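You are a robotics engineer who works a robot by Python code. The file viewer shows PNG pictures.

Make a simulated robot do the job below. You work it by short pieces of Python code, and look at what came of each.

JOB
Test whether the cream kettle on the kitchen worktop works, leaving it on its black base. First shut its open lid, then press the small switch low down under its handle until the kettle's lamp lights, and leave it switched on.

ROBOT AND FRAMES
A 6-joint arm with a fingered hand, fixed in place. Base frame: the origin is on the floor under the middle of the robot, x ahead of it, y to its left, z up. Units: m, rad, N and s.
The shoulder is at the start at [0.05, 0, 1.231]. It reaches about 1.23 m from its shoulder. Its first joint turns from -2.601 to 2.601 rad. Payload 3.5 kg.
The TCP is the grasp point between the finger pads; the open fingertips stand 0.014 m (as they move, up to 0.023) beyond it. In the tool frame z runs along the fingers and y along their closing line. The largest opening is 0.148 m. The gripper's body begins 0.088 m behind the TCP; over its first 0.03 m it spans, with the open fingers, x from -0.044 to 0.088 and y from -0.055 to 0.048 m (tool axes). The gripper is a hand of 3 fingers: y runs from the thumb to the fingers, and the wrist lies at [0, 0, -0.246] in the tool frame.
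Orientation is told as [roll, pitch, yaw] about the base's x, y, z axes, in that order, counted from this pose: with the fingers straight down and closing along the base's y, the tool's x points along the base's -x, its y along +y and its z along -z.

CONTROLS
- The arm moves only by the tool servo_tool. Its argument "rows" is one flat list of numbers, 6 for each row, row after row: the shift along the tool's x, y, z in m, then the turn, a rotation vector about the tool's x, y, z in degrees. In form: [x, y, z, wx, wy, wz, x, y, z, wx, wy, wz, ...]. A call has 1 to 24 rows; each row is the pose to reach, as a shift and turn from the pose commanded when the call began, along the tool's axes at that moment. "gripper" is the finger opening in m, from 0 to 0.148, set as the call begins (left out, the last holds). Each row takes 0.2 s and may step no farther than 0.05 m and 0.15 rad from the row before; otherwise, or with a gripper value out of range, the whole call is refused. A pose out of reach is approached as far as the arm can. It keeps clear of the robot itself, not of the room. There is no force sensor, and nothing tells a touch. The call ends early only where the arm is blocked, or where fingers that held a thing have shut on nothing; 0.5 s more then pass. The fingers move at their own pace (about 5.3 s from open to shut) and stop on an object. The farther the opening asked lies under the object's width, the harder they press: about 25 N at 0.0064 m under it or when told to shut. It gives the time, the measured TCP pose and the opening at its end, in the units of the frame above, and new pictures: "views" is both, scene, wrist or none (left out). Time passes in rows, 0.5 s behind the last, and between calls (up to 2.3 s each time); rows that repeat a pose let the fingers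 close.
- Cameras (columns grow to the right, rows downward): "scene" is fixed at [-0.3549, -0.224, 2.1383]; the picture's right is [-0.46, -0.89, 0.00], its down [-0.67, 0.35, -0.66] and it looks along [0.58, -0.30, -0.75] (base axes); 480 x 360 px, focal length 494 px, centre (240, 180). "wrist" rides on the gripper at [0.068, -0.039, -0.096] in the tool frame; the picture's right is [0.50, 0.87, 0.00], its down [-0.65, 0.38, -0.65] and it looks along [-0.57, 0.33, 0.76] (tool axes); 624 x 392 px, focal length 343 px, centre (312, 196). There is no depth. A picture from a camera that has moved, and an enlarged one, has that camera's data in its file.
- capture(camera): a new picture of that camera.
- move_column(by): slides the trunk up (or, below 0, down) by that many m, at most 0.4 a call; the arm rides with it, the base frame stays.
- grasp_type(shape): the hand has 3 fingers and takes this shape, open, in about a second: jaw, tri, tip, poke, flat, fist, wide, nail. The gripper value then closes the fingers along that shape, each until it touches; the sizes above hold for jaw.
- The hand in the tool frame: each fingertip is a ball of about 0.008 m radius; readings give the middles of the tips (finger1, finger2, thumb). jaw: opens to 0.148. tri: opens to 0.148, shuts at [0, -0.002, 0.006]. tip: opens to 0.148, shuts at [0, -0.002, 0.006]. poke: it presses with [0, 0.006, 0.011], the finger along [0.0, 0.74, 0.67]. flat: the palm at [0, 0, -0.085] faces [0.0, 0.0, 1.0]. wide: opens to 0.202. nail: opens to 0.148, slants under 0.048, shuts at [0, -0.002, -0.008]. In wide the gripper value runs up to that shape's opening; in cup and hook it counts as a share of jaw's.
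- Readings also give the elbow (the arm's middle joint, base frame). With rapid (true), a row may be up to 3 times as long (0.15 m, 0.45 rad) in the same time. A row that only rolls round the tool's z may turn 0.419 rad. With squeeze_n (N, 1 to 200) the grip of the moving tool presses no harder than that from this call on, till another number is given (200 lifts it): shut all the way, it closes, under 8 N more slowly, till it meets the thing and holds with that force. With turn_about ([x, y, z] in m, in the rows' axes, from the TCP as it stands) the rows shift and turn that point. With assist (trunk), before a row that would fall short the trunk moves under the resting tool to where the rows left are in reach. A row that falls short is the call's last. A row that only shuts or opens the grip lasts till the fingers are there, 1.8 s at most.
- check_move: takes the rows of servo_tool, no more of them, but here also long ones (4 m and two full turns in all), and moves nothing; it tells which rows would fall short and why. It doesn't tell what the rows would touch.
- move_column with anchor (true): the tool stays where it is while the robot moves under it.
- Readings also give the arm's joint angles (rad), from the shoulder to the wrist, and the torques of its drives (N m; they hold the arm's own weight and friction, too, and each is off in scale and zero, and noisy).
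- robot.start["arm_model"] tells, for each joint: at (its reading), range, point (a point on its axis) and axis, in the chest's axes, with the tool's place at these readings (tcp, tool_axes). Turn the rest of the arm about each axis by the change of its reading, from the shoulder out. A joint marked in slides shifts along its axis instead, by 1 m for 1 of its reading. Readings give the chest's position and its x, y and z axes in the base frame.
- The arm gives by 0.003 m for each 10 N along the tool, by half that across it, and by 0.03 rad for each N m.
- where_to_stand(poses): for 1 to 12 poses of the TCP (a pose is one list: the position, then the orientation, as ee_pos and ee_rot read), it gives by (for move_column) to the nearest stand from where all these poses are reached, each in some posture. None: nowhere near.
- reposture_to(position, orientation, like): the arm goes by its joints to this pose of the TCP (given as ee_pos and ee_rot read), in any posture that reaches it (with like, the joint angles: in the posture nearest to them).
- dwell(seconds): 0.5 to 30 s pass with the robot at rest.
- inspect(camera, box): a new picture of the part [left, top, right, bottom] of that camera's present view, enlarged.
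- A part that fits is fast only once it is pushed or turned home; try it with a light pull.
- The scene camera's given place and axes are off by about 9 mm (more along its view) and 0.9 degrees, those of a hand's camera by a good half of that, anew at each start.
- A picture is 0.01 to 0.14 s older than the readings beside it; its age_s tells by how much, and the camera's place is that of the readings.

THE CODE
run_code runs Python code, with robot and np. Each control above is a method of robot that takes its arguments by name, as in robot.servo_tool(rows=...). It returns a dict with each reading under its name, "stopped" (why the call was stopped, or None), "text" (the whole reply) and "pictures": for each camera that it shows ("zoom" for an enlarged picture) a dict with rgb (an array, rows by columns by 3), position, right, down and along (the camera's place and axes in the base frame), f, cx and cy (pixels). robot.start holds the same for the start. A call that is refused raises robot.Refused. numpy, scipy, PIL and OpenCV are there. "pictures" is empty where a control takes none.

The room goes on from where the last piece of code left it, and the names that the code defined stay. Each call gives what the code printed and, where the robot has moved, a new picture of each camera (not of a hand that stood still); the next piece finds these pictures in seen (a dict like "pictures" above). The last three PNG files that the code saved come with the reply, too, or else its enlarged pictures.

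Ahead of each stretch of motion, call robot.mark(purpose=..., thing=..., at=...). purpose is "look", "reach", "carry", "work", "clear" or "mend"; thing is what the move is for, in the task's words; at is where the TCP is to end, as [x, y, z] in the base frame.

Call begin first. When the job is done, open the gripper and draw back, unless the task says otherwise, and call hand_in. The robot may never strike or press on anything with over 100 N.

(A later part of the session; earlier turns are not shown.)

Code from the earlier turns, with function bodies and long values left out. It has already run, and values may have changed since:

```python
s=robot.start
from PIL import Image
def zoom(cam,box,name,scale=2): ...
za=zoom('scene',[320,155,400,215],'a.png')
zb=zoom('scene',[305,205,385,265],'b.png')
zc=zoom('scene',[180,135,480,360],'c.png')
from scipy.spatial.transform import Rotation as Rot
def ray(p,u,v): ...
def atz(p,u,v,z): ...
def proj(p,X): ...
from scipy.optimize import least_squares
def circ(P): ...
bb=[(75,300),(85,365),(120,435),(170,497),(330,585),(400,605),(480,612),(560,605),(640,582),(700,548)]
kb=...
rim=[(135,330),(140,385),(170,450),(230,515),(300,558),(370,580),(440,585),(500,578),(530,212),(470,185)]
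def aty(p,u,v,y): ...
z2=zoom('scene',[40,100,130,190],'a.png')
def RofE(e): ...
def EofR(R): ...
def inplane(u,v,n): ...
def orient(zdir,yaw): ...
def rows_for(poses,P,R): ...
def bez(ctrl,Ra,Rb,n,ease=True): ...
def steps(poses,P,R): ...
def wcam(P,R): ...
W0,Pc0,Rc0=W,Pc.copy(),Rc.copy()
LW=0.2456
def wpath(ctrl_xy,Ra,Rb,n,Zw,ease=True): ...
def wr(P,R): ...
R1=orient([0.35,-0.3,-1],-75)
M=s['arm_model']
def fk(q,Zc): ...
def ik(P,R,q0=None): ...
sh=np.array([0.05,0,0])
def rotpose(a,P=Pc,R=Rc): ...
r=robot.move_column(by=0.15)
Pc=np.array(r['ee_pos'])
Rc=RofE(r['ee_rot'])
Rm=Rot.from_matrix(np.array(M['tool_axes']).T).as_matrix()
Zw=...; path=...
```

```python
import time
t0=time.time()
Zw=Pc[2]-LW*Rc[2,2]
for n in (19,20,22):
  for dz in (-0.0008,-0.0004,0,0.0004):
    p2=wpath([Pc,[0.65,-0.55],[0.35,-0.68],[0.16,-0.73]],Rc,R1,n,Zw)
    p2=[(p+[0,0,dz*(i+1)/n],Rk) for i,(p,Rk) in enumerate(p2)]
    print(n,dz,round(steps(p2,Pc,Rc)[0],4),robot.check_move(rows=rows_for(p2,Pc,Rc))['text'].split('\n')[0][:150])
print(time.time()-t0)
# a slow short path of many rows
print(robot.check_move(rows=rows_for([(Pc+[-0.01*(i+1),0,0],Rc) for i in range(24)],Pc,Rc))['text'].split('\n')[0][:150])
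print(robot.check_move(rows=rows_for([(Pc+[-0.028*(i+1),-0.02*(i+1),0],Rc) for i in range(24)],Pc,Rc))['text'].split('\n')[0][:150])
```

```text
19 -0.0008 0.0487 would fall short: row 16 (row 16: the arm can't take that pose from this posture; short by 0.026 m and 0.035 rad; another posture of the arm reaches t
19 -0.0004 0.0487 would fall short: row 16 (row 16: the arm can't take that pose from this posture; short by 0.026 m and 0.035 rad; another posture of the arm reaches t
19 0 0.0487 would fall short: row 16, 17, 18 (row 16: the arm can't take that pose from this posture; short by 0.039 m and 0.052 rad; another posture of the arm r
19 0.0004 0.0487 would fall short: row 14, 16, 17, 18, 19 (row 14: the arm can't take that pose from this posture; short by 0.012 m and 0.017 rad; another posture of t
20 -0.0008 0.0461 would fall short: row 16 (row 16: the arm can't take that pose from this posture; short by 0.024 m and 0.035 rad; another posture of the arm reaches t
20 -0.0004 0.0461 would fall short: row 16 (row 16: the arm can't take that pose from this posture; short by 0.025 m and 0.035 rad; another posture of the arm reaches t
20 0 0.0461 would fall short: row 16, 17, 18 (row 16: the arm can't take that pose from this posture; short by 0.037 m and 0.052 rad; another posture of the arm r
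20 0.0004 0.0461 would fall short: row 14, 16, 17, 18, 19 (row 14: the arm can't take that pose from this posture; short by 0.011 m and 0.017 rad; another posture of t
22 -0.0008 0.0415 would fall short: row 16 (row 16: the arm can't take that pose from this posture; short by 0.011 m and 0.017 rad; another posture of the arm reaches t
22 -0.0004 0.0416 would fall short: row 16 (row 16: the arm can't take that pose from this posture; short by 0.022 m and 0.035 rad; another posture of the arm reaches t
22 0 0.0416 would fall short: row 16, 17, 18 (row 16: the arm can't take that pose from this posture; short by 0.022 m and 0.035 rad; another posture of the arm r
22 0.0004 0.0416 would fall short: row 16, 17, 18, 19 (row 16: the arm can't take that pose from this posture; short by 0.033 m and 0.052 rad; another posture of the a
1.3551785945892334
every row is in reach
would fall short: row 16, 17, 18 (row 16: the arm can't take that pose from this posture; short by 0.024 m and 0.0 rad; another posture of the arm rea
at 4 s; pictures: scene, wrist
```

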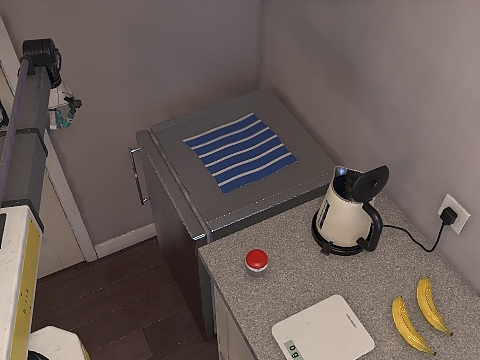

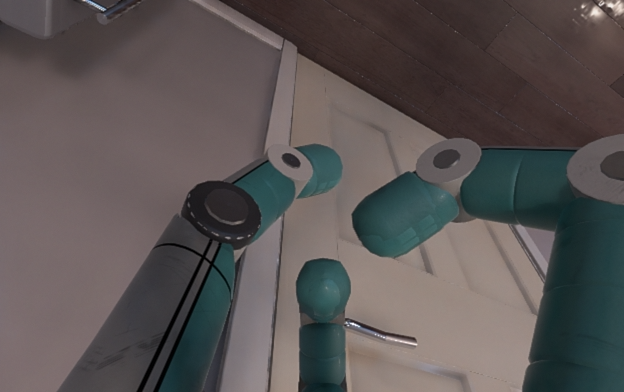

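```python
path=wpath([Pc,[0.65,-0.55],[0.35,-0.67],[0.16,-0.72]],Rc,R1,21,Zw)
path=[(p+[0,0,-0.0005*(i+1)/21],Rk) for i,(p,Rk) in enumerate(path)]
robot.mark(purpose='reach',thing='kettle lid',at=[float(x) for x in path[-1][0]])
r=robot.servo_tool(rows=rows_for(path,Pc,Rc)); print(r['text'])
print(path[-1][0],EofR(path[-1][1]))
```

```text
time: 5.3
ee_pos: [0.7569, -0.3693, 1.1351]
ee_rot: [0.006, -0.079, -0.213]
finger_gap: 0.0001
shape: poke
fingertips: [[0.0171, 0.0092, -0.0335], [-0.0153, 0.0083, -0.0325], [0.0003, 0.0009, 0.0059]]
joint angles: [0.49, 0.0, 0.155, 0.183, 0.028, -1.494, -1.85]
joint torques: [0.12, 0.03, 0.21, 0.22, -0.04, 0.08, -0.03]
elbow: [0.6495, -0.3196, 1.3773]
out of reach, approached as far as the arm can: row 5 (row 5: the arm can't take that pose from this posture; short by 0.044 m and 0.07 rad)
joints allow a turn about the tool's z of: [4.712, -1.047]
trunk travel left (down, up): [-0.896, 0.074]
chest position: [-0.0002, -0.0, 1.3799]
chest axes: [[1.0, 0.0001, 0.0001], [-0.0001, 1.0, 0.0002], [-0.0001, -0.0002, 1.0]]
[ 0.16   -0.72    1.1584] [ 0.2548 -0.3527 -1.3546]
at 5 s; pictures: scene, wrist
```

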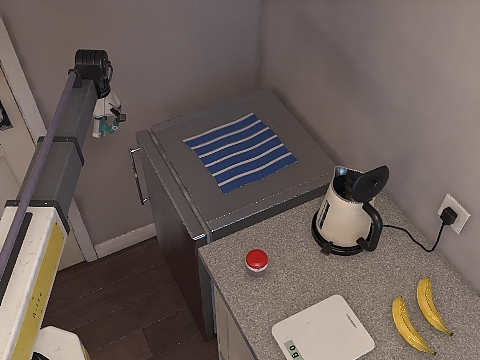

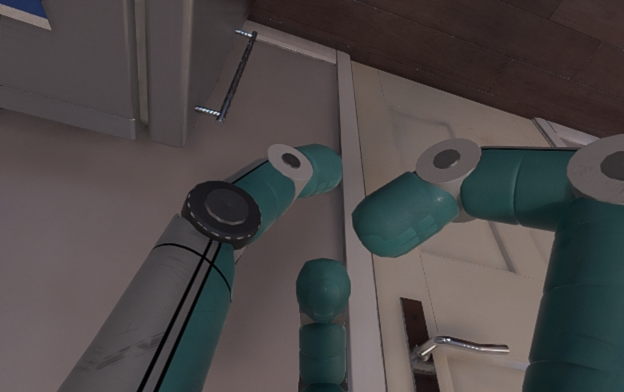

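```python
x=ik(*path[-1]); print(x)
q=[x[0],0,x[1]-0.014,x[1]+0.014,*x[2:5]]
Pt,Rt=fk(q,1.3803); Rt=Rot.from_matrix(Rt).as_matrix(); print(Pt,EofR(Rt))
robot.mark(purpose='reach',thing='kettle lid',at=[float(v) for v in Pt])
try:
    r=robot.reposture_to(position=[float(v) for v in Pt],orientation=[float(v) for v in EofR(Rt)],like=[float(v) for v in q]); print(r['text'])
except robot.Refused as e: print('refused',e)
```

```text
[ 1.5219  0.1069  0.3231 -1.279  -1.8316  1.3814]
[ 0.16   -0.72    1.1573] [ 0.2548 -0.3527 -1.3546]
time: 9.2
ee_pos: [0.1608, -0.721, 1.1576]
ee_rot: [0.255, -0.352, -1.351]
finger_gap: 0.0001
shape: poke
fingertips: [[0.0171, 0.0092, -0.0335], [-0.0153, 0.0083, -0.0325], [0.0003, 0.0009, 0.0059]]
joint angles: [1.522, 0.0, 0.096, 0.119, 0.325, -1.283, -1.834]
joint torques: [-0.37, 0.01, 0.15, 0.16, 0.17, 0.2, 0.02]
elbow: [0.0748, -0.5531, 1.38]
trunk travel left (down, up): [-0.896, 0.074]
chest position: [-0.0001, -0.0, 1.3802]
chest axes: [[1.0, 0.0, 0.0], [0.0, 1.0, 0.0001], [0.0, -0.0001, 1.0]]
at 9 s; pictures: scene, wrist
```

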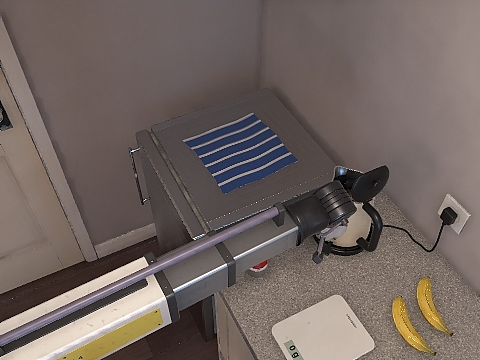

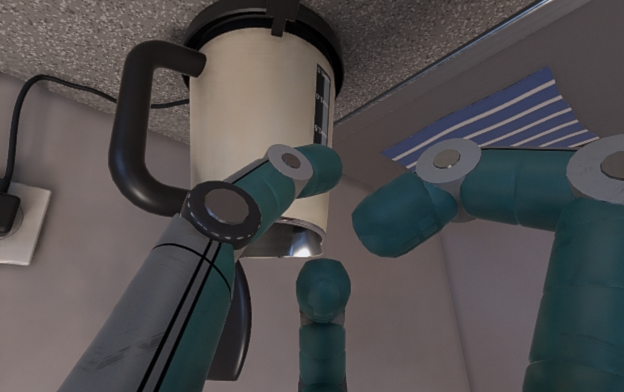

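```python
W1=seen['wrist']; r1=r
wa=zoom('wrist',[150,0,350,125],'a.png')
wb=zoom('wrist',[130,220,404,392],'b.png')
wc=zoom('wrist',[0,0,624,392],'c.png')
```

```text
a.png 1068.8 505.4 611.5 (392, 624, 3)
b.png 780.2 414.5 -54.4 (392, 624, 3)
c.png 342.6 312.0 196.0 (392, 624, 3)
at 9 s; pictures: a.png, b.png, c.png
```

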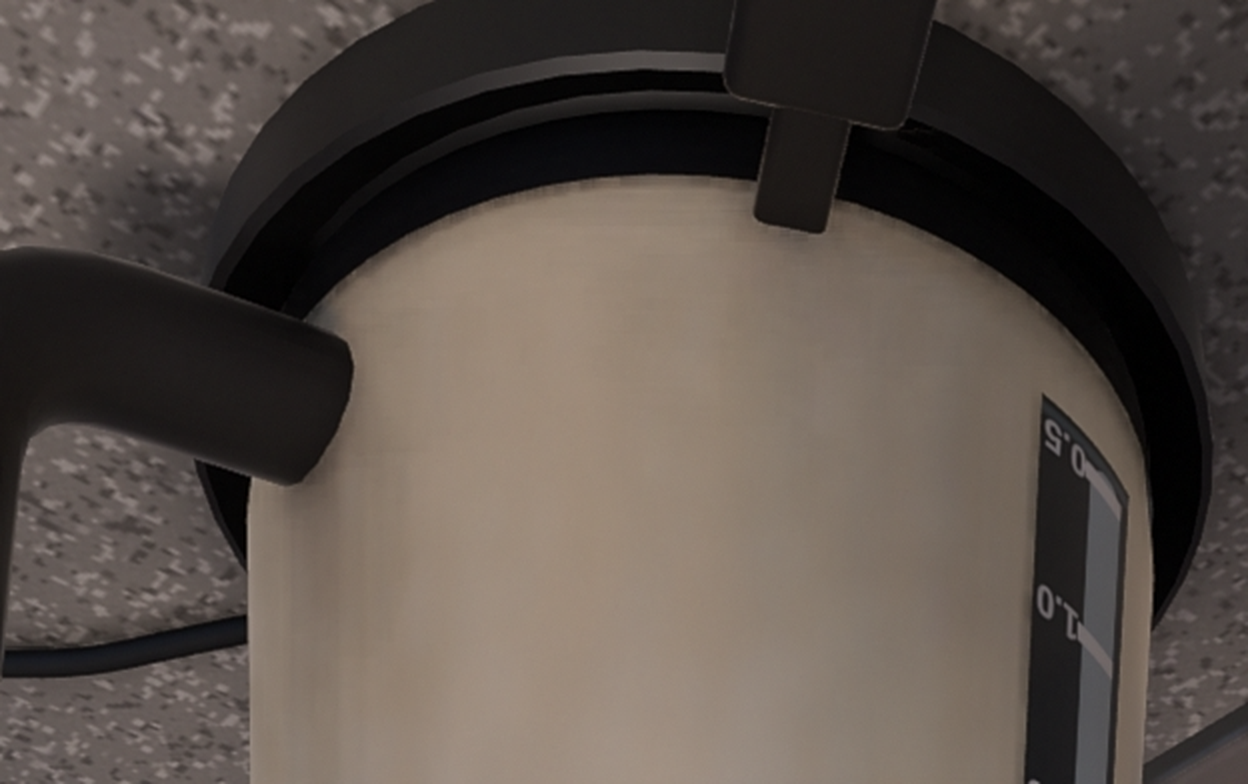

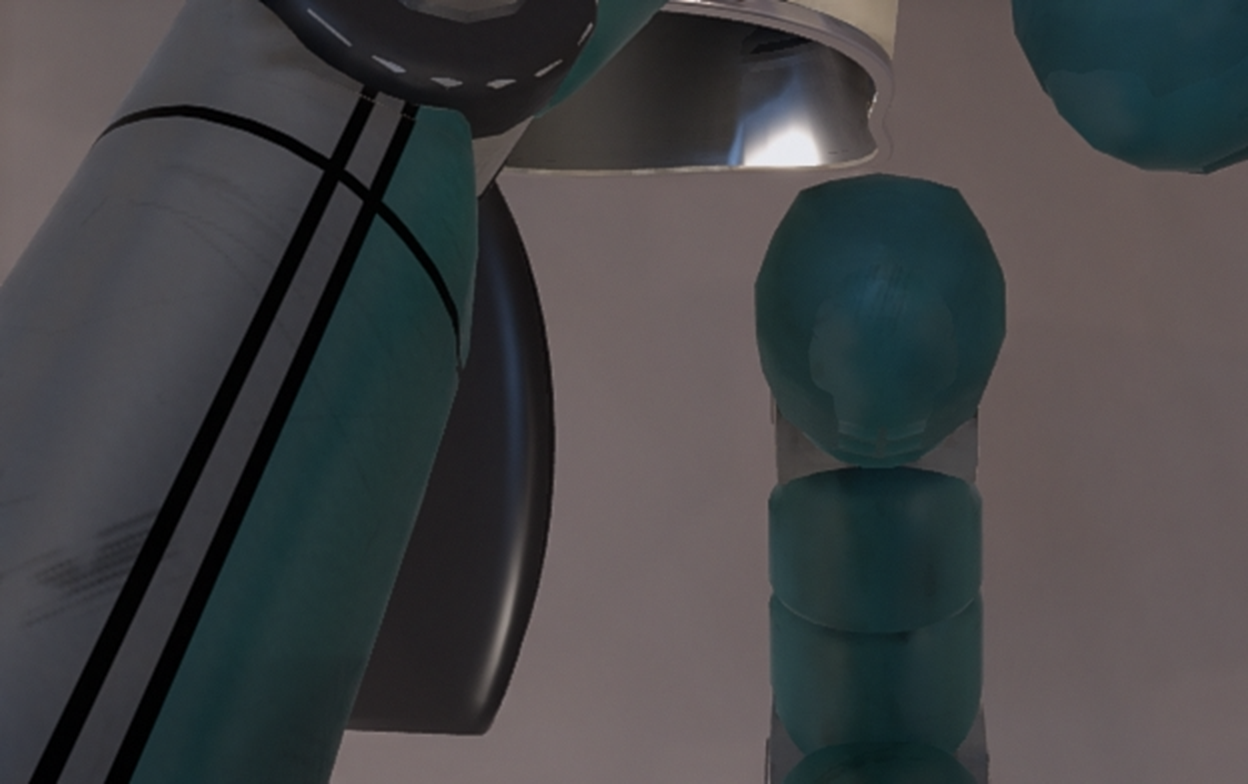

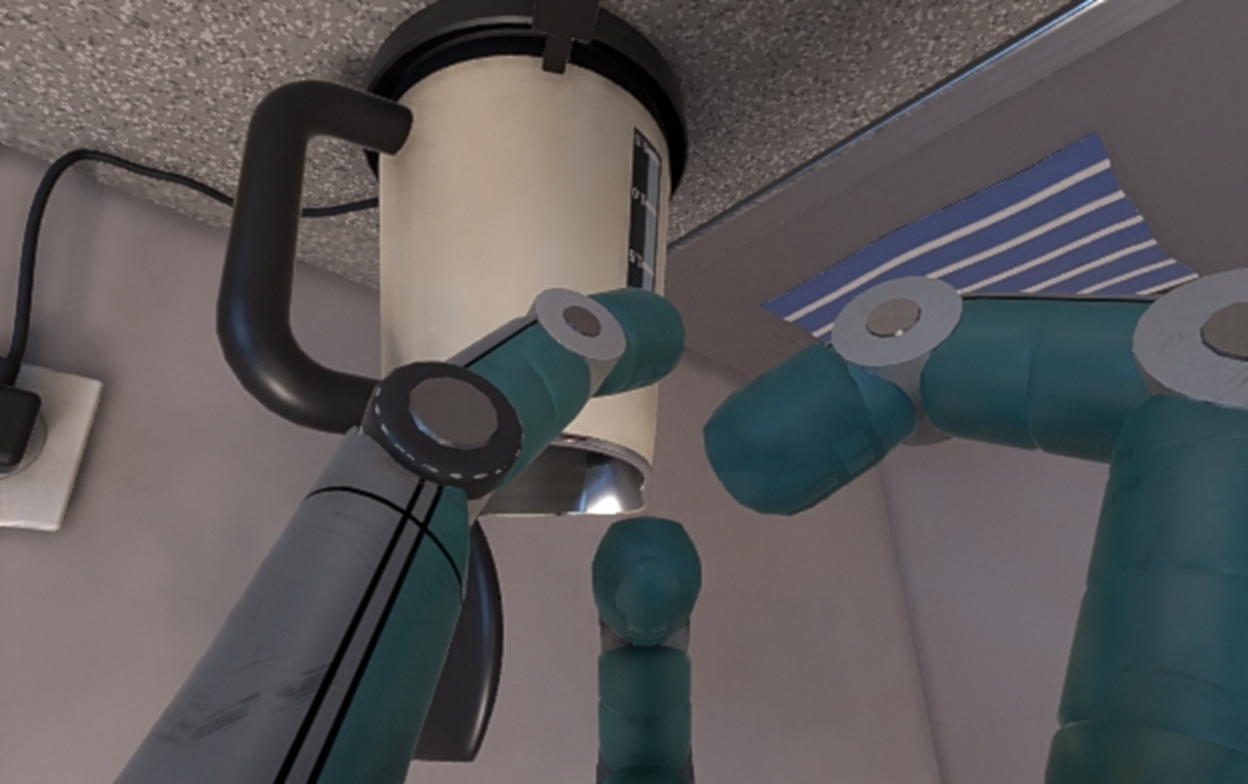

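```python
def tri(obs):
    A=np.zeros((3,3));b=np.zeros(3); rs=[ray(p,u,v) for p,u,v in obs]
    for o,d in rs:
        Pm=np.eye(3)-np.outer(d,d);A+=Pm;b+=Pm@o
    X=np.linalg.solve(A,b); return X,[round(float(np.linalg.norm(np.cross(X-o,d))),4) for o,d in rs]
C={'stemA':[('s',zb,301,430),('w',wa,826,233)],'stemB':[('s',zb,338,449),('w',wa,755,220)],
'padA':[('s',zb,234,473),('w',wa,905,130)],'padB':[('s',zb,330,516),('w',wa,724,94)],
'g1':[('s',zb,192,300),('w',wa,1043,394)],'g2':[('s',zb,152,212),('w',wa,1129,497)],
'lidN':[('s',za,468,258),('w',wb,485,733)],'spout':[('s',za,197,131),('w',wb,888,160)],
't1':[('s',zc,143,188),('w',wc,1098,133)],'t2':[('s',zc,378,83),('w',wc,760,305)],
'p1':[('s',zc,860,187),('w',wc,60,531)],'p2':[('s',zc,824,248),('w',wc,102,381)]}
for k,o in C.items(): print(k,*tri([(p,u/2,v/2) for _,p,u,v in o]))
def corr(p,e):
    B=np.array([p['right'],p['down'],p['along']]).T; B2=B@Rot.from_rotvec(e[3:]).as_matrix()
    return dict(position=np.array(p['position'])+B@e[:3],right=B2[:,0],down=B2[:,1],along=B2[:,2],f=p['f'],cx=p['cx'],cy=p['cy'])
def bundle(C,known=[]):
    ks=list(C); X0=np.array([tri([(p,u/2,v/2) for _,p,u,v in C[k]])[0] for k in ks])
    def f(x):
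        E={'s':x[:6],'w':x[6:12]}; X=x[12:].reshape(-1,3); res=[]
        for k,Xk in zip(ks,X):
            for c,p,u,v in C[k]:
                sig=(0.0007 if c=='s' else 0.003)*(2.5 if k in('spout','t1','t2','p1','p2') else 1)
                res+=list((proj(corr(p,E[c]),Xk)[0]-[u/2,v/2])/p['f']/sig)
        for c,p,u,v,Xk,sig in known:
            res+=list((proj(corr(p,E[c]),Xk)[0]-[u/2,v/2])/p['f']/sig)
        res+=list(x[:6]/[.006,.006,.009,.01,.01,.01])+list(x[6:12]/[.003,.003,.005,.0055,.0055,.0055])
        return np.array(res)
    o=least_squares(f,np.r_[np.zeros(12),X0.ravel()]); cov=np.linalg.inv(o.jac.T@o.jac); sd=np.sqrt(np.diag(cov))[12:].reshape(-1,3)
    print('cost',o.cost,'es',o.x[:6],'ew',o.x[6:12])
    X=dict(zip(ks,o.x[12:].reshape(-1,3)))
    for k,sdk in zip(ks,sd): print(k,X[k],sdk)
    return o.x[:6],o.x[6:12],X
P1=np.array(r1['ee_pos']);Rr1=RofE(r1['ee_rot']); tips=P1+np.array(r1['fingertips'])@Rr1.T
print('tips in wc',proj(wc,tips)*2)
es,ew,X=bundle(C)
zs=zoom('scene',[295,195,375,275],'a.png')
print(proj(corr(zs,es),np.r_[tips,[W1['position']]])*2)
```

```text
stemA [ 0.2758 -0.8654  0.8678] [0.0048, 0.0048]
stemB [ 0.2513 -0.8554  0.8954] [0.0061, 0.0061]
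padA [ 0.308  -0.8769  0.7989] [0.0042, 0.0042]
padB [ 0.2221 -0.8275  0.9199] [0.0076, 0.0076]
g1 [ 0.3185 -0.8543  0.8841] [0.0007, 0.0007]
g2 [ 0.3379 -0.8511  0.9009] [0.0004, 0.0004]
lidN [ 0.2242 -0.854   1.2276] [0.0019, 0.0019]
spout [ 0.3623 -0.8992  1.1119] [0.0013, 0.0013]
t1 [ 0.6087 -0.6581  0.8438] [0.0094, 0.0094]
t2 [ 0.6532 -0.982   0.8164] [0.0023, 0.0023]
p1 [ 0.1307 -1.1018  1.121 ] [0.0038, 0.0038]
p2 [ 0.1299 -1.0949  1.0388] [0.0062, 0.0062]
tips in wc [[751.7544 474.0236]
 [627.8362 583.5331]
 [634.3307 357.8653]]
cost 1.9385978423448975 es [-0.001   0.0017 -0.0002 -0.0101 -0.     -0.0066] ew [-0.0001  0.0004  0.0007 -0.0008 -0.      0.0029]
stemA [ 0.2232 -0.8114  0.9541] [0.0086 0.0093 0.014 ]
stemB [ 0.2136 -0.8153  0.956 ] [0.0079 0.009  0.0132]
padA [ 0.2175 -0.7882  0.9591] [0.0114 0.0116 0.0201]
padB [ 0.1996 -0.8043  0.9534] [0.0085 0.0099 0.0157]
g1 [ 0.2608 -0.8041  0.9641] [0.0075 0.0071 0.0099]
g2 [ 0.2878 -0.8104  0.9625] [0.0071 0.0065 0.0085]
lidN [ 0.2141 -0.8433  1.2266] [0.0045 0.0048 0.0037]
spout [ 0.3422 -0.8824  1.1195] [0.0069 0.0066 0.0058]
t1 [ 0.5863 -0.6517  0.8546] [0.0108 0.0056 0.0105]
t2 [ 0.607  -0.9514  0.8498] [0.0157 0.0116 0.0164]
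p1 [ 0.1257 -1.0936  1.1201] [0.005  0.0077 0.0054]
p2 [ 0.1244 -1.087   1.039 ] [0.0052 0.0082 0.0064]
a.png 2225.5 -187.5 -67.5 (360, 480, 3)
[[328.9728 288.4471]
 [418.4275 206.2475]
 [386.6905 294.9234]
 [343.6717 531.9806]]
at 9 s; pictures: a.png
```

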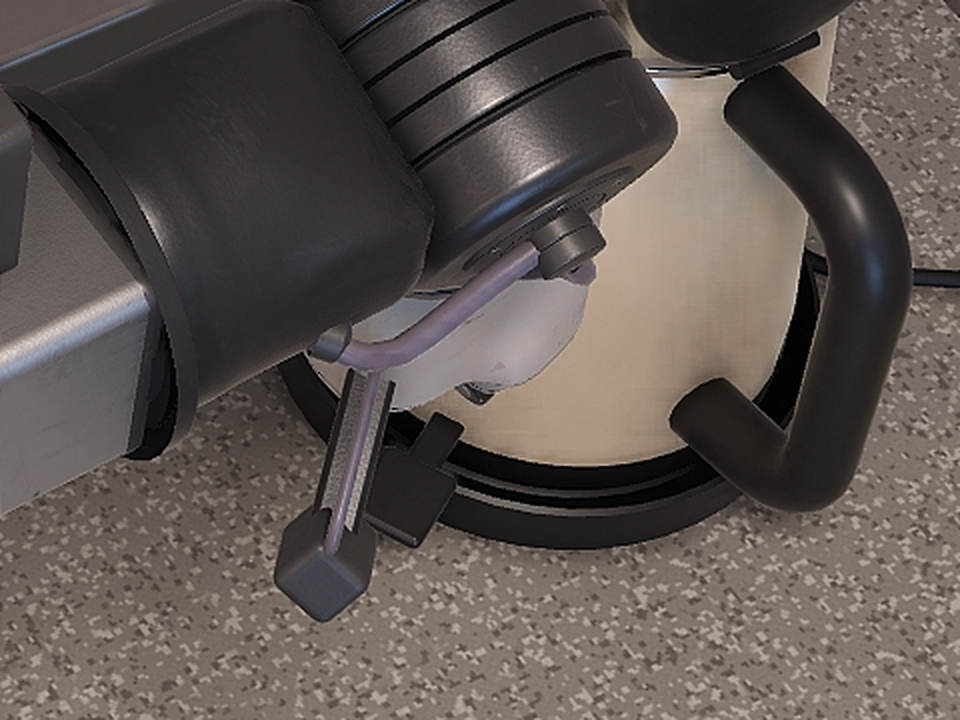

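```python
names=['cx','cy','H','rb','hb','rk','hr','rr','psi','dh','hh','th','Ll','wl','rkn','hkn','phi','hs','ws','rs','rp0','rp1','wp','hp0','hp1','rsp','hsp','coff','whin']
k0=dict(cx=.27,cy=-.89,H=.91,rb=.09,hb=.03,rk=.078,hr=.205,rr=.06,psi=0,dh=.062,hh=.21,th=1.4,Ll=.105,wl=.037,rkn=.074,hkn=.026,phi=2.1,hs=.04,ws=.005,rs=.077,rp0=.095,rp1=.12,wp=.012,hp0=.045,hp1=.045,rsp=.08,hsp=.21,coff=.014,whin=.017)
def kpts(k):
    c=np.array([k['cx'],k['cy'],k['H']]); ez=np.array([0,0,1.])
    ex=np.array([np.cos(k['psi']),np.sin(k['psi']),0]); ey=np.cross(ez,ex)
    er=np.array([np.cos(k['phi']),np.sin(k['phi']),0]); et=np.cross(ez,er)
    hg=c-ex*k['dh']+ez*k['hh']; u=ex*np.cos(k['th'])+ez*np.sin(k['th']); n=-ex*np.sin(k['th'])+ez*np.cos(k['th'])
    return dict(hinge=hg,hinN=hg+ey*k['whin'],hinF=hg-ey*k['whin'],lidN=hg+u*k['Ll']+ey*k['wl']+n*0.003,lidF=hg+u*k['Ll']-ey*k['wl']+n*0.003,knob=hg+u*k['rkn']+n*k['hkn'],kfoot=hg+u*k['rkn']+n*0.008,
      spout=c+ex*k['rsp']+ez*k['hsp'],stemA=c+er*k['rs']-et*k['ws']+ez*k['hs'],stemB=c+er*k['rs']+et*k['ws']+ez*k['hs'],
      padA=c+er*k['rp0']-et*k['wp']+ez*k['hp0'],padB=c+er*k['rp0']+et*k['wp']+ez*k['hp0'],padC=c+er*k['rp1']-et*k['wp']+ez*k['hp1'],padD=c+er*k['rp1']+et*k['wp']+ez*k['hp1'])
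OBS=[(k,)+o for k,os in C.items() for o in os]+[('lidF','s',za,786,122),('knob','s',za,686,362),('kfoot','s',za,637,320),('hinN','s',za,520,576),('hinF','s',za,630,531),('padC','s',zb,180,558),('padD','s',zb,278,603)]
CIR=[('b','s',zb,bb),('k','s',zb,kb),('r','s',za,rim),
 ('k','w',wa,[(310,315),(370,258),(450,215),(550,186),(650,176),(740,180),(860,205),(950,245),(1040,305),(1110,385)]),
 ('b','w',wa,[(430,3),(350,50),(285,105),(235,175),(940,22),(1020,68),(1100,145),(1160,235)]),
 ('r','w',wb,[(520,176),(600,177),(680,175)])]
KN=[('w',wc,647,571,tips[1],0.008),('w',wc,642,333,tips[2],0.012),('w',wc,768,452,tips[0],0.015)]
HOUS=[(zs,325,565,W1),(z2,520,344,W0)]
def fit(OBS,CIR,KN,HOUS,kinit=k0,verbose=True):
    mp=kpts(k0); free=sorted({o[0] for o in OBS if o[0] not in mp})
    X0=np.array([tri([(o[2],o[3]/2,o[4]/2) for o in OBS if o[0]==n])[0] for n in free])
    def f(x):
        E={'s':x[:6],'w':x[6:12]}; k=dict(zip(names,x[12:12+len(names)])); P=kpts(k); P.update(zip(free,x[12+len(names):].reshape(-1,3))); res=[]
        cache={}
        def cp(p,c):
            if id(p) not in cache: cache[id(p)]=corr(p,E[c])
            return cache[id(p)]
        for n,c,p,u,v in OBS:
            sig=(0.0008 if c=='s' else 0.004)*(2.5 if n in('spout','t1','t2','p1','p2') else 1)
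            res+=list((proj(cp(p,c),P[n])[0]-[u/2,v/2])/p['f']/sig)
        for t,c,p,uv in CIR:
            z,rad={'b':(k['H'],k['rb']),'k':(k['H']+k['hb'],k['rk']),'r':(k['H']+k['hr'],k['rr'])}[t]
            for u,v in uv:
                Q=atz(cp(p,c),u/2,v/2,z); res.append((np.hypot(Q[0]-k['cx'],Q[1]-k['cy'])-rad)/(0.004 if (t,c)==('r','w') else 0.0015))
        for c,p,u,v,Xk,sig in KN: res+=list((proj(cp(p,c),Xk)[0]-[u/2,v/2])/p['f']/sig)
        for p,u,v,Wk in HOUS: res+=list((proj(cp(p,'s'),Wk['position']-k['coff']*Wk['along'])[0]-[u/2,v/2])/p['f']/0.003)
        res+=[(k['coff']-.015)/.006,(k['hp1']-k['hp0'])/.004,(k['hp0']-k['hs'])/.004,(k['hh']-k['hr']-0.003)/.004,(k['hsp']-k['hr'])/.006,(k['rs']-k['rk']+0.001)/.001]
        res+=list(x[:6]/[.006,.006,.009,.01,.01,.01])+list(x[6:12]/[.003,.003,.005,.0055,.0055,.0055])
        return np.array(res)
    o=least_squares(f,np.r_[np.zeros(12),[kinit[n] for n in names],X0.ravel()],x_scale=0.01)
    sd=np.sqrt(np.diag(np.linalg.pinv(o.jac.T@o.jac))); k=dict(zip(names,o.x[12:]))
    if verbose:
        print('cost',o.cost,len(o.fun),'es',o.x[:6],'ew',o.x[6:12])
        print(', '.join(f'{n}={k[n]:.4f}±{sd[12+i]:.4f}' for i,n in enumerate(names)))
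        for n,p in kpts(k).items(): print(n,p)
    return o.x[:6],o.x[6:12],k
es,ew,k=fit(OBS,CIR,KN,HOUS)
```

```text
cost 9.12367867225654 143 es [-0.002   0.0022 -0.0022 -0.0083  0.0025 -0.0098] ew [-0.0024  0.0029  0.0019  0.      0.0006  0.0028]
cx=0.2603±0.0028, cy=-0.8869±0.0028, H=0.9128±0.0037, rb=0.0896±0.0013, hb=0.0312±0.0028, rk=0.0783±0.0010, hr=0.2090±0.0028, rr=0.0604±0.0007, psi=0.0158±0.0145, dh=0.0615±0.0013, hh=0.2127±0.0032, th=1.3857±0.0130, Ll=0.1041±0.0017, wl=0.0409±0.0009, rkn=0.0730±0.0016, hkn=0.0250±0.0014, phi=2.0978±0.0084, hs=0.0381±0.0031, ws=0.0050±0.0006, rs=0.0773±0.0014, rp0=0.0969±0.0028, rp1=0.1249±0.0034, wp=0.0124±0.0005, hp0=0.0389±0.0044, hp1=0.0390±0.0055, rsp=0.0820±0.0032, hsp=0.2087±0.0039, coff=0.0141±0.0042, whin=0.0146±0.0008
hinge [ 0.1988 -0.8879  1.1254]
hinN [ 0.1986 -0.8732  1.1254]
hinF [ 0.199  -0.9025  1.1254]
lidN [ 0.2144 -0.8467  1.2283]
lidF [ 0.2157 -0.9285  1.2283]
knob [ 0.1876 -0.888   1.2017]
kfoot [ 0.2044 -0.8878  1.1986]
spout [ 0.3423 -0.8856  1.1215]
stemA [ 0.2258 -0.8176  0.9509]
stemB [ 0.2171 -0.8226  0.9509]
padA [ 0.2223 -0.7968  0.9516]
padB [ 0.2008 -0.8093  0.9516]
padC [ 0.2082 -0.7727  0.9517]
padD [ 0.1868 -0.7852  0.9517]
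at 9 s; pictures: none, as the robot has not moved
```

```python
Pc=Pt.copy(); Rc=Rt.copy()   # commanded pose
Zw=Pc[2]-LW*Rc[2,2]; print(Zw)
for dz in (-.006,-.004,-.003,-.002,-.001,.001,.002,.003,.004,.006):
    print(dz,robot.check_move(rows=rows_for([(Pc+[0,0,dz],Rc)],Pc,Rc))['text'].split('\n')[0][:40])
TIP=np.array([0.0003,0.001,0.006])
def lidpt(th,rad,h,dy=0):
    hg=kpts(k)['hinge']; ex=np.array([np.cos(k['psi']),np.sin(k['psi']),0]); ez=np.array([0,0,1.])
    return hg+rad*(ex*np.cos(th)+ez*np.sin(th))+h*(-ex*np.sin(th)+ez*np.cos(th))+np.cross(ez,ex)*dy
from scipy.optimize import brentq
def pose_for(ball,az,yaw,Zw):
    def mk(t):
        Rk=orient([np.sin(t)*np.cos(np.radians(az)),np.sin(t)*np.sin(np.radians(az)),-np.cos(t)],yaw); return ball-Rk@TIP,Rk
    def g(t):
        p,Rk=mk(t); return p[2]-LW*Rk[2,2]-Zw
    return mk(brentq(g,0.02,1.4))
pre=pose_for(lidpt(k['th'],0.073,0.037)+[-0.035,0,0],-35,-70,Zw); print(pre[0],pre[1][:,2],ik(*pre))
path=wpath([Pc,[0.115,-0.80],[0.11,-0.875],pre[0]],Rc,pre[1],12,Zw); print(steps(path,Pc,Rc))
for dz in (-.002,-.001,0,.001,.002):
    print(dz,robot.check_move(rows=rows_for([(p+[0,0,dz],Rk) for p,Rk in path],Pc,Rc))['text'].split('\n')[0][:80])
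kp=kpts(k); print({n:proj(wcam(*pre),kp[n]).round()[0].tolist() for n in('knob','hinge','lidN','lidF','spout','padA')})
```

```text
1.3803113966906309
-0.006 would fall short: row 1 (row 1: the arm 
-0.004 would fall short: row 1 (row 1: the arm 
-0.003 every row is in reach
-0.002 every row is in reach
-0.001 every row is in reach
0.001 every row is in reach
0.002 every row is in reach
0.003 would fall short: row 1 (row 1: the arm 
0.004 would fall short: row 1 (row 1: the arm 
0.006 would fall short: row 1 (row 1: the arm 
[ 0.1366 -0.8864  1.208 ] [ 0.5836 -0.4086 -0.7018] [ 1.6428  0.1741  0.7166 -1.1965 -2.1335  1.3803]
(np.float64(0.018114638630483845), 0.035744381954217405)
-0.002 every row is in reach
-0.001 every row is in reach
0 every row is in reach
0.001 every row is in reach
0.002 every row is in reach
{'knob': [371.0, 177.0], 'hinge': [371.0, 33.0], 'lidN': [482.0, 225.0], 'lidF': [338.0, 230.0], 'spout': [455.0, 93.0], 'padA': [548.0, -400.0]}
at 9 s; pictures: scene, wrist
```

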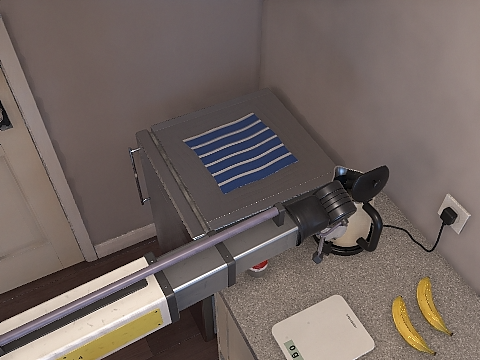

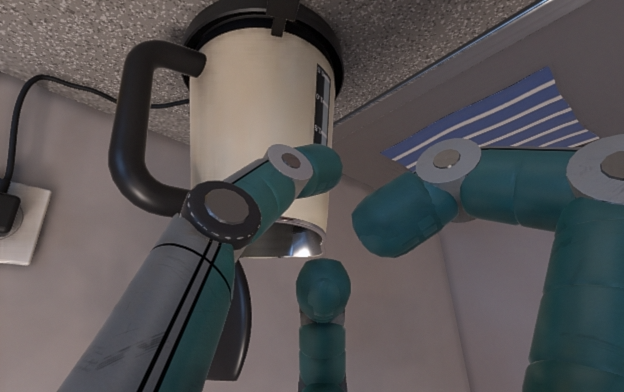

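```python
def chain(pts,n=4):
    pts=np.array(pts); return np.concatenate([np.linspace(a,b,n,endpoint=False) for a,b in zip(pts,pts[1:])]+[pts[-1:]])
fg=np.array([[0.017,0.009,-0.033,.009],[0.029,0.017,-0.019,.010],[0.054,0.031,-0.036,.013],[0.032,0.018,-0.095,.014]])
HAND={'thumb':chain([[0,-0.009,-0.004,.009],[0,-0.028,-0.038,.012],[0,-0.035,-0.095,.014]]),'f1':chain(fg),'f2':chain(fg*[-1,1,1,1]),'cam':np.array([[0.076,-0.044,-0.107,.022]]),'palm':np.array([[0,0,-0.125,.055],[0,0,-0.19,.055],[0,0,-.246,.065]])}
def dist_k(Q,th):
    c=np.array([k['cx'],k['cy'],k['H']]); out={}
    o=lidpt(th,0,0); B=np.array([lidpt(th,1,0)-o,lidpt(th,0,0,1)-o,lidpt(th,0,1)-o]); L=(Q[:,:3]-o)@B.T
    rho=np.hypot(L[:,0]-0.0615,L[:,1]); e=np.maximum(np.maximum(rho-0.059,L[:,0]-0.105),0); top=0.005+0.006*np.clip(1-(rho/0.059)**2,0,1)
    hh=np.maximum(np.maximum(L[:,2]-top,-0.004-L[:,2]),0); out['lid']=np.hypot(e,hh)
    out['knob']=np.hypot(np.maximum(np.hypot(L[:,0]-k['rkn'],L[:,1])-0.007,0),L[:,2]-0.025)-0.0045
    h=Q[:,2]-k['H']; rad=np.interp(h,[0,0.025,0.03,0.21],[.09,.09,.079,.061]); out['body']=np.hypot(np.maximum(np.hypot(*(Q[:,:2]-c[:2]).T)-rad,0),np.maximum(h-0.21,0))
    hp=chain([[-.062,0,.195],[-.10,0,.195],[-.122,0,.17],[-.125,0,.07],[-.11,0,.055],[-.075,0,.055]],8)+c
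    out['handle']=np.linalg.norm(Q[:,None,:3]-hp[None],axis=2).min(1)-0.015; out['top']=h
    return {n:(v-Q[:,3]).min() for n,v in out.items()}
def clear(P,R,th):
    res=[]
    for n,Hs in HAND.items():
        Q=np.c_[P+Hs[:,:3]@R.T,Hs[:,3]]
        res+=[(round(float(v),3),n,m) for m,v in dist_k(Q,th).items()]
    return sorted(res)[:3]
path=wpath([Pc,[0.125,-0.79],[0.118,-0.86],pre[0]],Rc,pre[1],11,Zw)
cl=[clear(*p,k['th']) for p in path]
for c in cl: print(c)
ck=robot.check_move(rows=rows_for(path,Pc,Rc))['text']; print(ck)
if min(c[0][0] for c in cl)>0.018 and ck.startswith('every'):
    robot.mark(purpose='reach',thing='kettle lid',at=[float(x) for x in path[-1][0]])
    r=robot.servo_tool(rows=rows_for(path,Pc,Rc)); print(r['text']); print(path[-1][0],EofR(path[-1][1]))
```

```text
[(0.066, 'f2', 'lid'), (0.108, 'f2', 'knob'), (0.108, 'thumb', 'lid')]
[(0.059, 'f2', 'lid'), (0.097, 'f2', 'knob'), (0.099, 'thumb', 'lid')]
[(0.053, 'f2', 'lid'), (0.084, 'f2', 'knob'), (0.089, 'thumb', 'lid')]
[(0.05, 'f2', 'lid'), (0.073, 'f2', 'knob'), (0.082, 'thumb', 'lid')]
[(0.051, 'f2', 'lid'), (0.065, 'f2', 'knob'), (0.077, 'thumb', 'lid')]
[(0.055, 'f2', 'lid'), (0.058, 'f2', 'knob'), (0.075, 'thumb', 'lid')]
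[(0.053, 'f2', 'knob'), (0.059, 'f2', 'lid'), (0.073, 'thumb', 'knob')]
[(0.049, 'f2', 'knob'), (0.063, 'f2', 'lid'), (0.064, 'thumb', 'knob')]
[(0.046, 'f2', 'knob'), (0.056, 'thumb', 'knob'), (0.063, 'f2', 'lid')]
[(0.045, 'f2', 'knob'), (0.05, 'thumb', 'knob'), (0.054, 'f1', 'knob')]
[(0.044, 'f2', 'knob'), (0.047, 'thumb', 'knob'), (0.048, 'f1', 'knob')]
every row is in reach
fingertips at the last pose, as now bent (base frame): [[0.123, -0.855, 1.226], [0.127, -0.882, 1.244], [0.14, -0.889, 1.204]]
time: 11.8
ee_pos: [0.1363, -0.8885, 1.2076]
ee_rot: [0.524, -0.623, -1.396]
finger_gap: 0.0001
shape: poke
fingertips: [[0.0171, 0.0092, -0.0335], [-0.0153, 0.0083, -0.0325], [0.0003, 0.0009, 0.0059]]
joint angles: [1.642, 0.0, 0.162, 0.187, 0.712, -1.194, -2.131]
joint torques: [0.11, 0.03, -0.8, -0.22, 0.49, 0.35, -0.02]
elbow: [0.0022, -0.6851, 1.3805]
joints allow a turn about the tool's z of: [5.061, -0.873]
trunk travel left (down, up): [-0.896, 0.074]
chest position: [0.0001, -0.0, 1.3802]
chest axes: [[1.0, 0.0, -0.0001], [0.0, 1.0, 0.0001], [0.0001, -0.0001, 1.0]]
[ 0.1366 -0.8864  1.208 ] [ 0.5273 -0.6231 -1.3952]
at 12 s; pictures: scene, wrist
```

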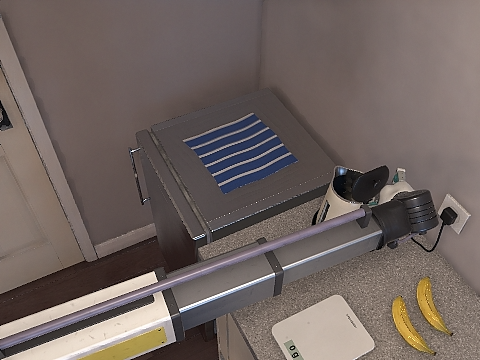

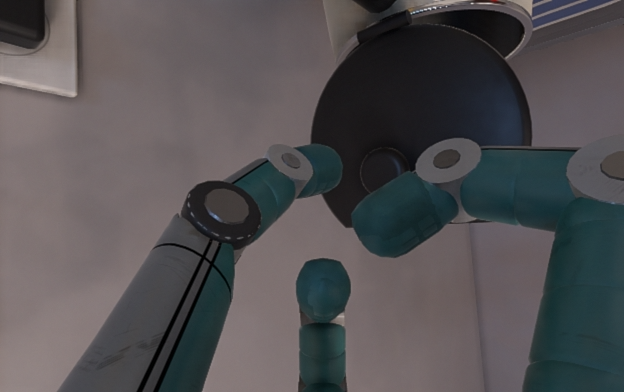

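```python
Pc,Rc=path[-1]; W2=seen['wrist']; r2=r
wd=zoom('wrist',[210,0,592,240],'a.png')
zt=zoom('scene',[350,150,450,225],'b.png')
from PIL import ImageDraw
def overlay(p,e,pts,name,gamma=0.6):
    im=Image.fromarray((255*(p['rgb']/255.)**gamma).astype('uint8')); im=im.resize((im.width*2,im.height*2),Image.LANCZOS); d=ImageDraw.Draw(im)
    for n,Xk in pts.items():
        u,v=proj(corr(p,e),Xk)[0]*2; d.ellipse([u-3,v-3,u+3,v+3],fill='red'); d.text((u+5,v),n,fill='yellow')
    im.save(name)
overlay(wd,ew,kpts(k),'a.png')
```

```text
a.png 559.5 166.6 320.1 (392, 624, 3)
b.png 2373.8 -528.0 144.0 (360, 480, 3)
at 12 s; pictures: b.png, a.png
```

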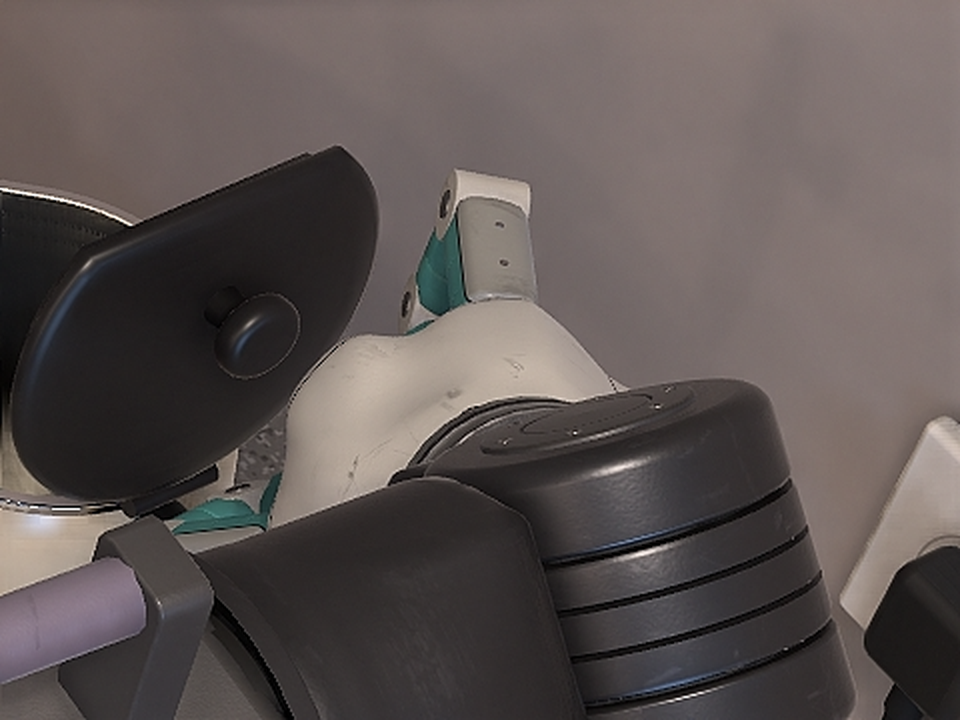

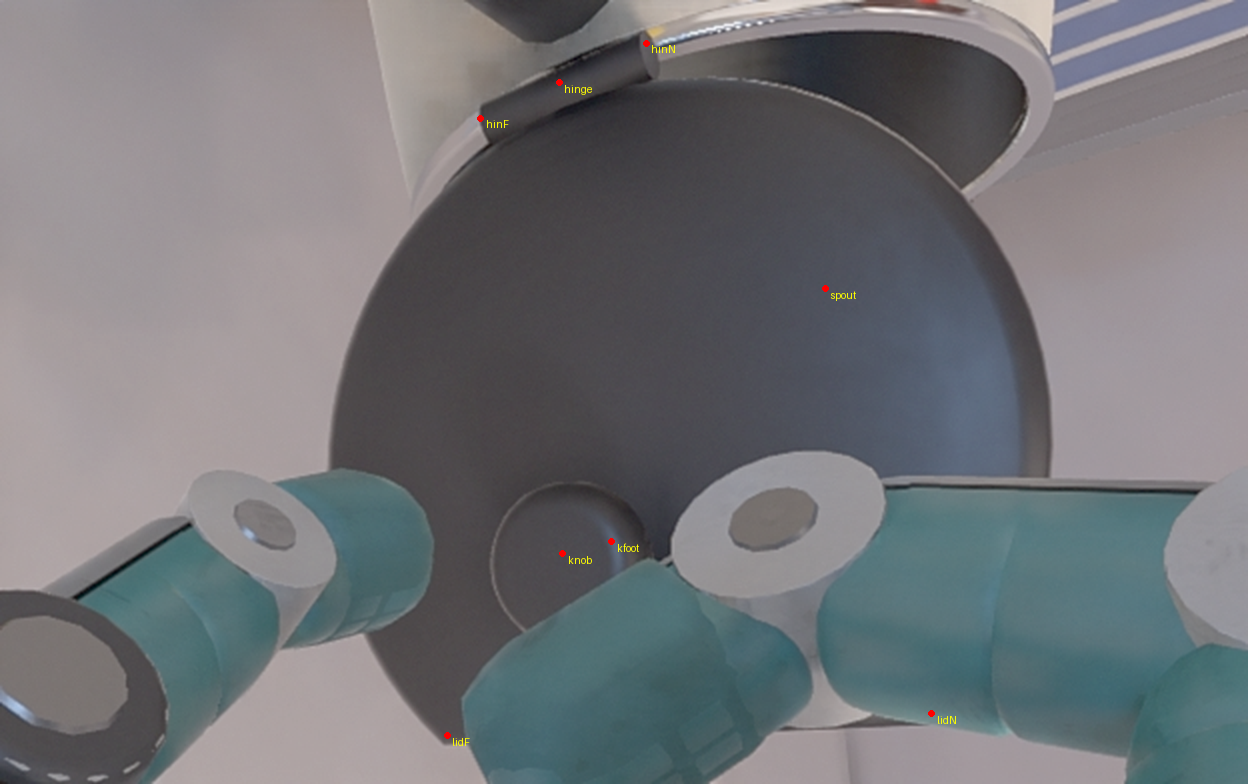

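```python
OBS+=[('hinN','w',wd,652,55),('hinF','w',wd,485,124),('knob','w',wd,570,560),('lidF','w',wd,444,742),('p1','w',W2,155,193)]
CIR+=[('r','w',wd,[(1010,20),(1045,62),(1054,105),(1035,150),(990,188),(415,195),(450,140)])]
es,ew,k=fit(OBS,CIR,KN,HOUS,k)
def pushpath(th_end,n=13):
    out=[]
    b0=lidpt(k['th'],0.072,0.037); bc=Pc+Rc@TIP
    for f in (0.3,0.7,1.0): out.append((k['th'],pose_for(bc+(b0-bc)*f,-35,-70,Zw)))
    for f in np.linspace(0,1,n+1)[1:]:
        th=k['th']+(th_end-k['th'])*f
        out.append((th,pose_for(lidpt(th,0.072,0.037),-35-40*f,-70+20*f,Zw)))
    return out
pp=pushpath(0.0,12)
for th,p in pp: print(round(np.degrees(th)),p[0],p[1][:,2],ik(*p)[:5],clear(*p,th))
path=[p for _,p in pp]; print(steps(path,Pc,Rc))
for dz in (-.002,-.001,0,.001,.002):
    print(dz,robot.check_move(rows=rows_for([(p+[0,0,dz],Rk) for p,Rk in path],Pc,Rc))['text'].split('\n')[0][:80])
```

```text
cost 10.564049451308192 160 es [-0.0025  0.0025 -0.0018 -0.0085  0.0028 -0.0098] ew [-0.0026  0.0026  0.0003 -0.0014  0.0015  0.0008]
cx=0.2592±0.0020, cy=-0.8859±0.0016, H=0.9139±0.0030, rb=0.0895±0.0012, hb=0.0311±0.0028, rk=0.0782±0.0009, hr=0.2089±0.0025, rr=0.0603±0.0006, psi=0.0096±0.0121, dh=0.0616±0.0012, hh=0.2130±0.0028, th=1.3865±0.0113, Ll=0.1035±0.0011, wl=0.0411±0.0006, rkn=0.0725±0.0011, hkn=0.0245±0.0011, phi=2.0982±0.0082, hs=0.0380±0.0031, ws=0.0050±0.0006, rs=0.0771±0.0013, rp0=0.0968±0.0028, rp1=0.1248±0.0034, wp=0.0124±0.0005, hp0=0.0387±0.0044, hp1=0.0391±0.0055, rsp=0.0825±0.0031, hsp=0.2081±0.0037, coff=0.0144±0.0042, whin=0.0145±0.0005
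hinge [ 0.1976 -0.8865  1.127 ]
hinN [ 0.1975 -0.872   1.127 ]
hinF [ 0.1978 -0.901   1.127 ]
lidN [ 0.2132 -0.8452  1.2292]
lidF [ 0.214  -0.9274  1.2292]
knob [ 0.1868 -0.8866  1.2027]
kfoot [ 0.203  -0.8864  1.1997]
spout [ 0.3416 -0.8851  1.122 ]
stemA [ 0.2247 -0.8167  0.9519]
stemB [ 0.216  -0.8217  0.9519]
padA [ 0.2212 -0.796   0.9526]
padB [ 0.1997 -0.8085  0.9526]
padC [ 0.2071 -0.7718  0.953 ]
padD [ 0.1856 -0.7843  0.953 ]
79 [ 0.1467 -0.886   1.2081] [ 0.5841 -0.409  -0.7011] [ 1.6303  0.1735  0.7137 -1.188  -2.1237] [(0.035, 'f2', 'knob'), (0.036, 'thumb', 'knob'), (0.038, 'f1', 'knob')]
79 [ 0.1601 -0.8854  1.2083] [ 0.5848 -0.4095 -0.7003] [ 1.6135  0.1727  0.7097 -1.1765 -2.1104] [(0.022, 'thumb', 'knob'), (0.027, 'f2', 'knob'), (0.029, 'f1', 'knob')]
79 [ 0.1702 -0.8849  1.2085] [ 0.5853 -0.4098 -0.6997] [ 1.6009  0.1723  0.7065 -1.168  -2.1003] [(0.013, 'thumb', 'knob'), (0.024, 'f1', 'knob'), (0.024, 'f2', 'knob')]
73 [ 0.1794 -0.8846  1.2106] [ 0.5671 -0.4484 -0.6909] [ 1.5836  0.1673  0.6922 -1.1139 -2.1291] [(0.013, 'thumb', 'knob'), (0.024, 'f1', 'knob'), (0.025, 'f2', 'knob')]
66 [ 0.1888 -0.8843  1.2118] [ 0.5434 -0.4835 -0.6863] [ 1.5638  0.1628  0.6665 -1.0618 -2.1508] [(0.013, 'thumb', 'knob'), (0.024, 'f1', 'knob'), (0.025, 'f1', 'lid')]
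60 [ 0.1983 -0.884   1.2118] [ 0.5145 -0.5145 -0.6859] [ 1.5419  0.159   0.6292 -1.0131 -2.164 ] [(0.012, 'thumb', 'knob'), (0.024, 'f1', 'knob'), (0.024, 'f1', 'lid')]
53 [ 0.2078 -0.8838  1.2109] [ 0.4812 -0.5408 -0.6899] [ 1.5181  0.156   0.58   -0.9699 -2.168 ] [(0.012, 'thumb', 'knob'), (0.023, 'f1', 'knob'), (0.023, 'f1', 'lid')]
46 [ 0.2171 -0.8836  1.2089] [ 0.4441 -0.5616 -0.6981] [ 1.4931  0.1539  0.5193 -0.9342 -2.1623] [(0.012, 'thumb', 'knob'), (0.022, 'f1', 'lid'), (0.023, 'f1', 'knob')]
40 [ 0.2262 -0.8834  1.2058] [ 0.4037 -0.5765 -0.7104] [ 1.4673  0.1529  0.4485 -0.9083 -2.1475] [(0.012, 'thumb', 'knob'), (0.021, 'f1', 'lid'), (0.023, 'f1', 'knob')]
33 [ 0.2348 -0.8833  1.2018] [ 0.3606 -0.5847 -0.7267] [ 1.4414  0.1529  0.3702 -0.894  -2.1258] [(0.011, 'thumb', 'knob'), (0.021, 'f1', 'lid'), (0.023, 'f1', 'knob')]
26 [ 0.2429 -0.8832  1.1969] [ 0.3157 -0.5854 -0.7467] [ 1.4159  0.1542  0.2883 -0.893  -2.1   ] [(0.011, 'thumb', 'knob'), (0.02, 'f1', 'lid'), (0.022, 'f1', 'knob')]
20 [ 0.2504 -0.8832  1.1911] [ 0.2695 -0.578  -0.7703] [ 1.3916  0.1566  0.2074 -0.9062 -2.0743] [(0.011, 'thumb', 'knob'), (0.02, 'f1', 'lid'), (0.022, 'f1', 'knob')]
13 [ 0.2572 -0.8832  1.1846] [ 0.223  -0.5613 -0.797 ] [ 1.369   0.1604  0.1321 -0.934  -2.0526] [(0.01, 'thumb', 'knob'), (0.021, 'f1', 'lid'), (0.023, 'f1', 'knob')]
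7 [ 0.2632 -0.8834  1.1773] [ 0.1771 -0.5343 -0.8265] [ 1.3489  0.1655  0.0664 -0.9762 -2.0383] [(0.01, 'thumb', 'knob'), (0.022, 'f1', 'lid'), (0.023, 'f1', 'knob')]
0 [ 0.2682 -0.8836  1.1695] [ 0.1327 -0.4953 -0.8585] [ 1.3318  0.1721  0.0135 -1.0326 -2.0337] [(0.01, 'thumb', 'knob'), (0.023, 'f1', 'knob'), (0.023, 'f1', 'lid')]
(np.float64(0.013431293325791682), 0.07727904515611393)
-0.002 every row is in reach
-0.001 every row is in reach
0 every row is in reach
0.001 every row is in reach
0.002 would fall short: row 15 (row 15: the arm can't take that pose from this posture
at 12 s; pictures: scene, wrist
```

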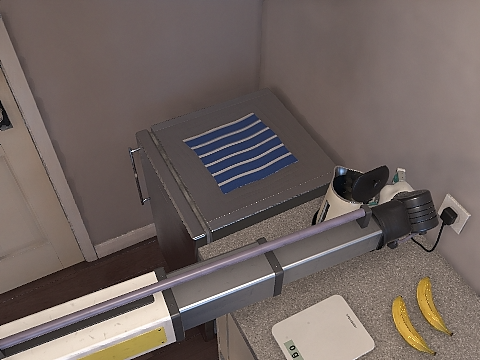

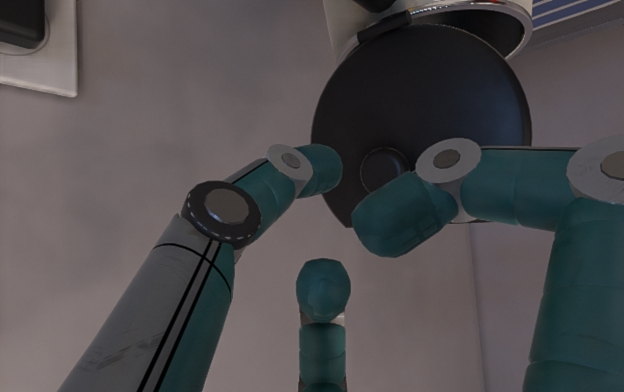

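```python
robot.mark(purpose='work',thing='kettle lid',at=[float(x) for x in path[-1][0]])
r=robot.servo_tool(rows=rows_for(path,Pc,Rc)); print(r['text']); print(path[-1][0],EofR(path[-1][1]))
Pc,Rc=path[-1]
we=robot.capture(camera='wrist')['pictures']['wrist']
overlay(we,ew,kpts(dict(k,th=0)),'a.png')
```

```text
time: 15.3
ee_pos: [0.2675, -0.8834, 1.1704]
ee_rot: [-0.247, -0.485, -0.812]
finger_gap: 0.0001
shape: poke
fingertips: [[0.0171, 0.0092, -0.0335], [-0.0153, 0.0083, -0.0325], [0.0003, 0.0009, 0.0059]]
joint angles: [1.333, 0.0, 0.161, 0.183, 0.017, -1.03, -2.037]
joint torques: [-0.25, 0.02, 0.05, 0.15, 0.01, 0.43, 0.02]
elbow: [0.2095, -0.6623, 1.3823]
joints allow a turn about the tool's z of: [5.061, -0.873]
trunk travel left (down, up): [-0.896, 0.074]
chest position: [-0.0003, 0.0001, 1.3804]
chest axes: [[1.0, 0.0, 0.0002], [0.0, 1.0, 0.0], [-0.0002, 0.0, 1.0]]
[ 0.2682 -0.8836  1.1695] [-0.2473 -0.4833 -0.8114]
at 15 s; pictures: scene, wrist, a.png
```

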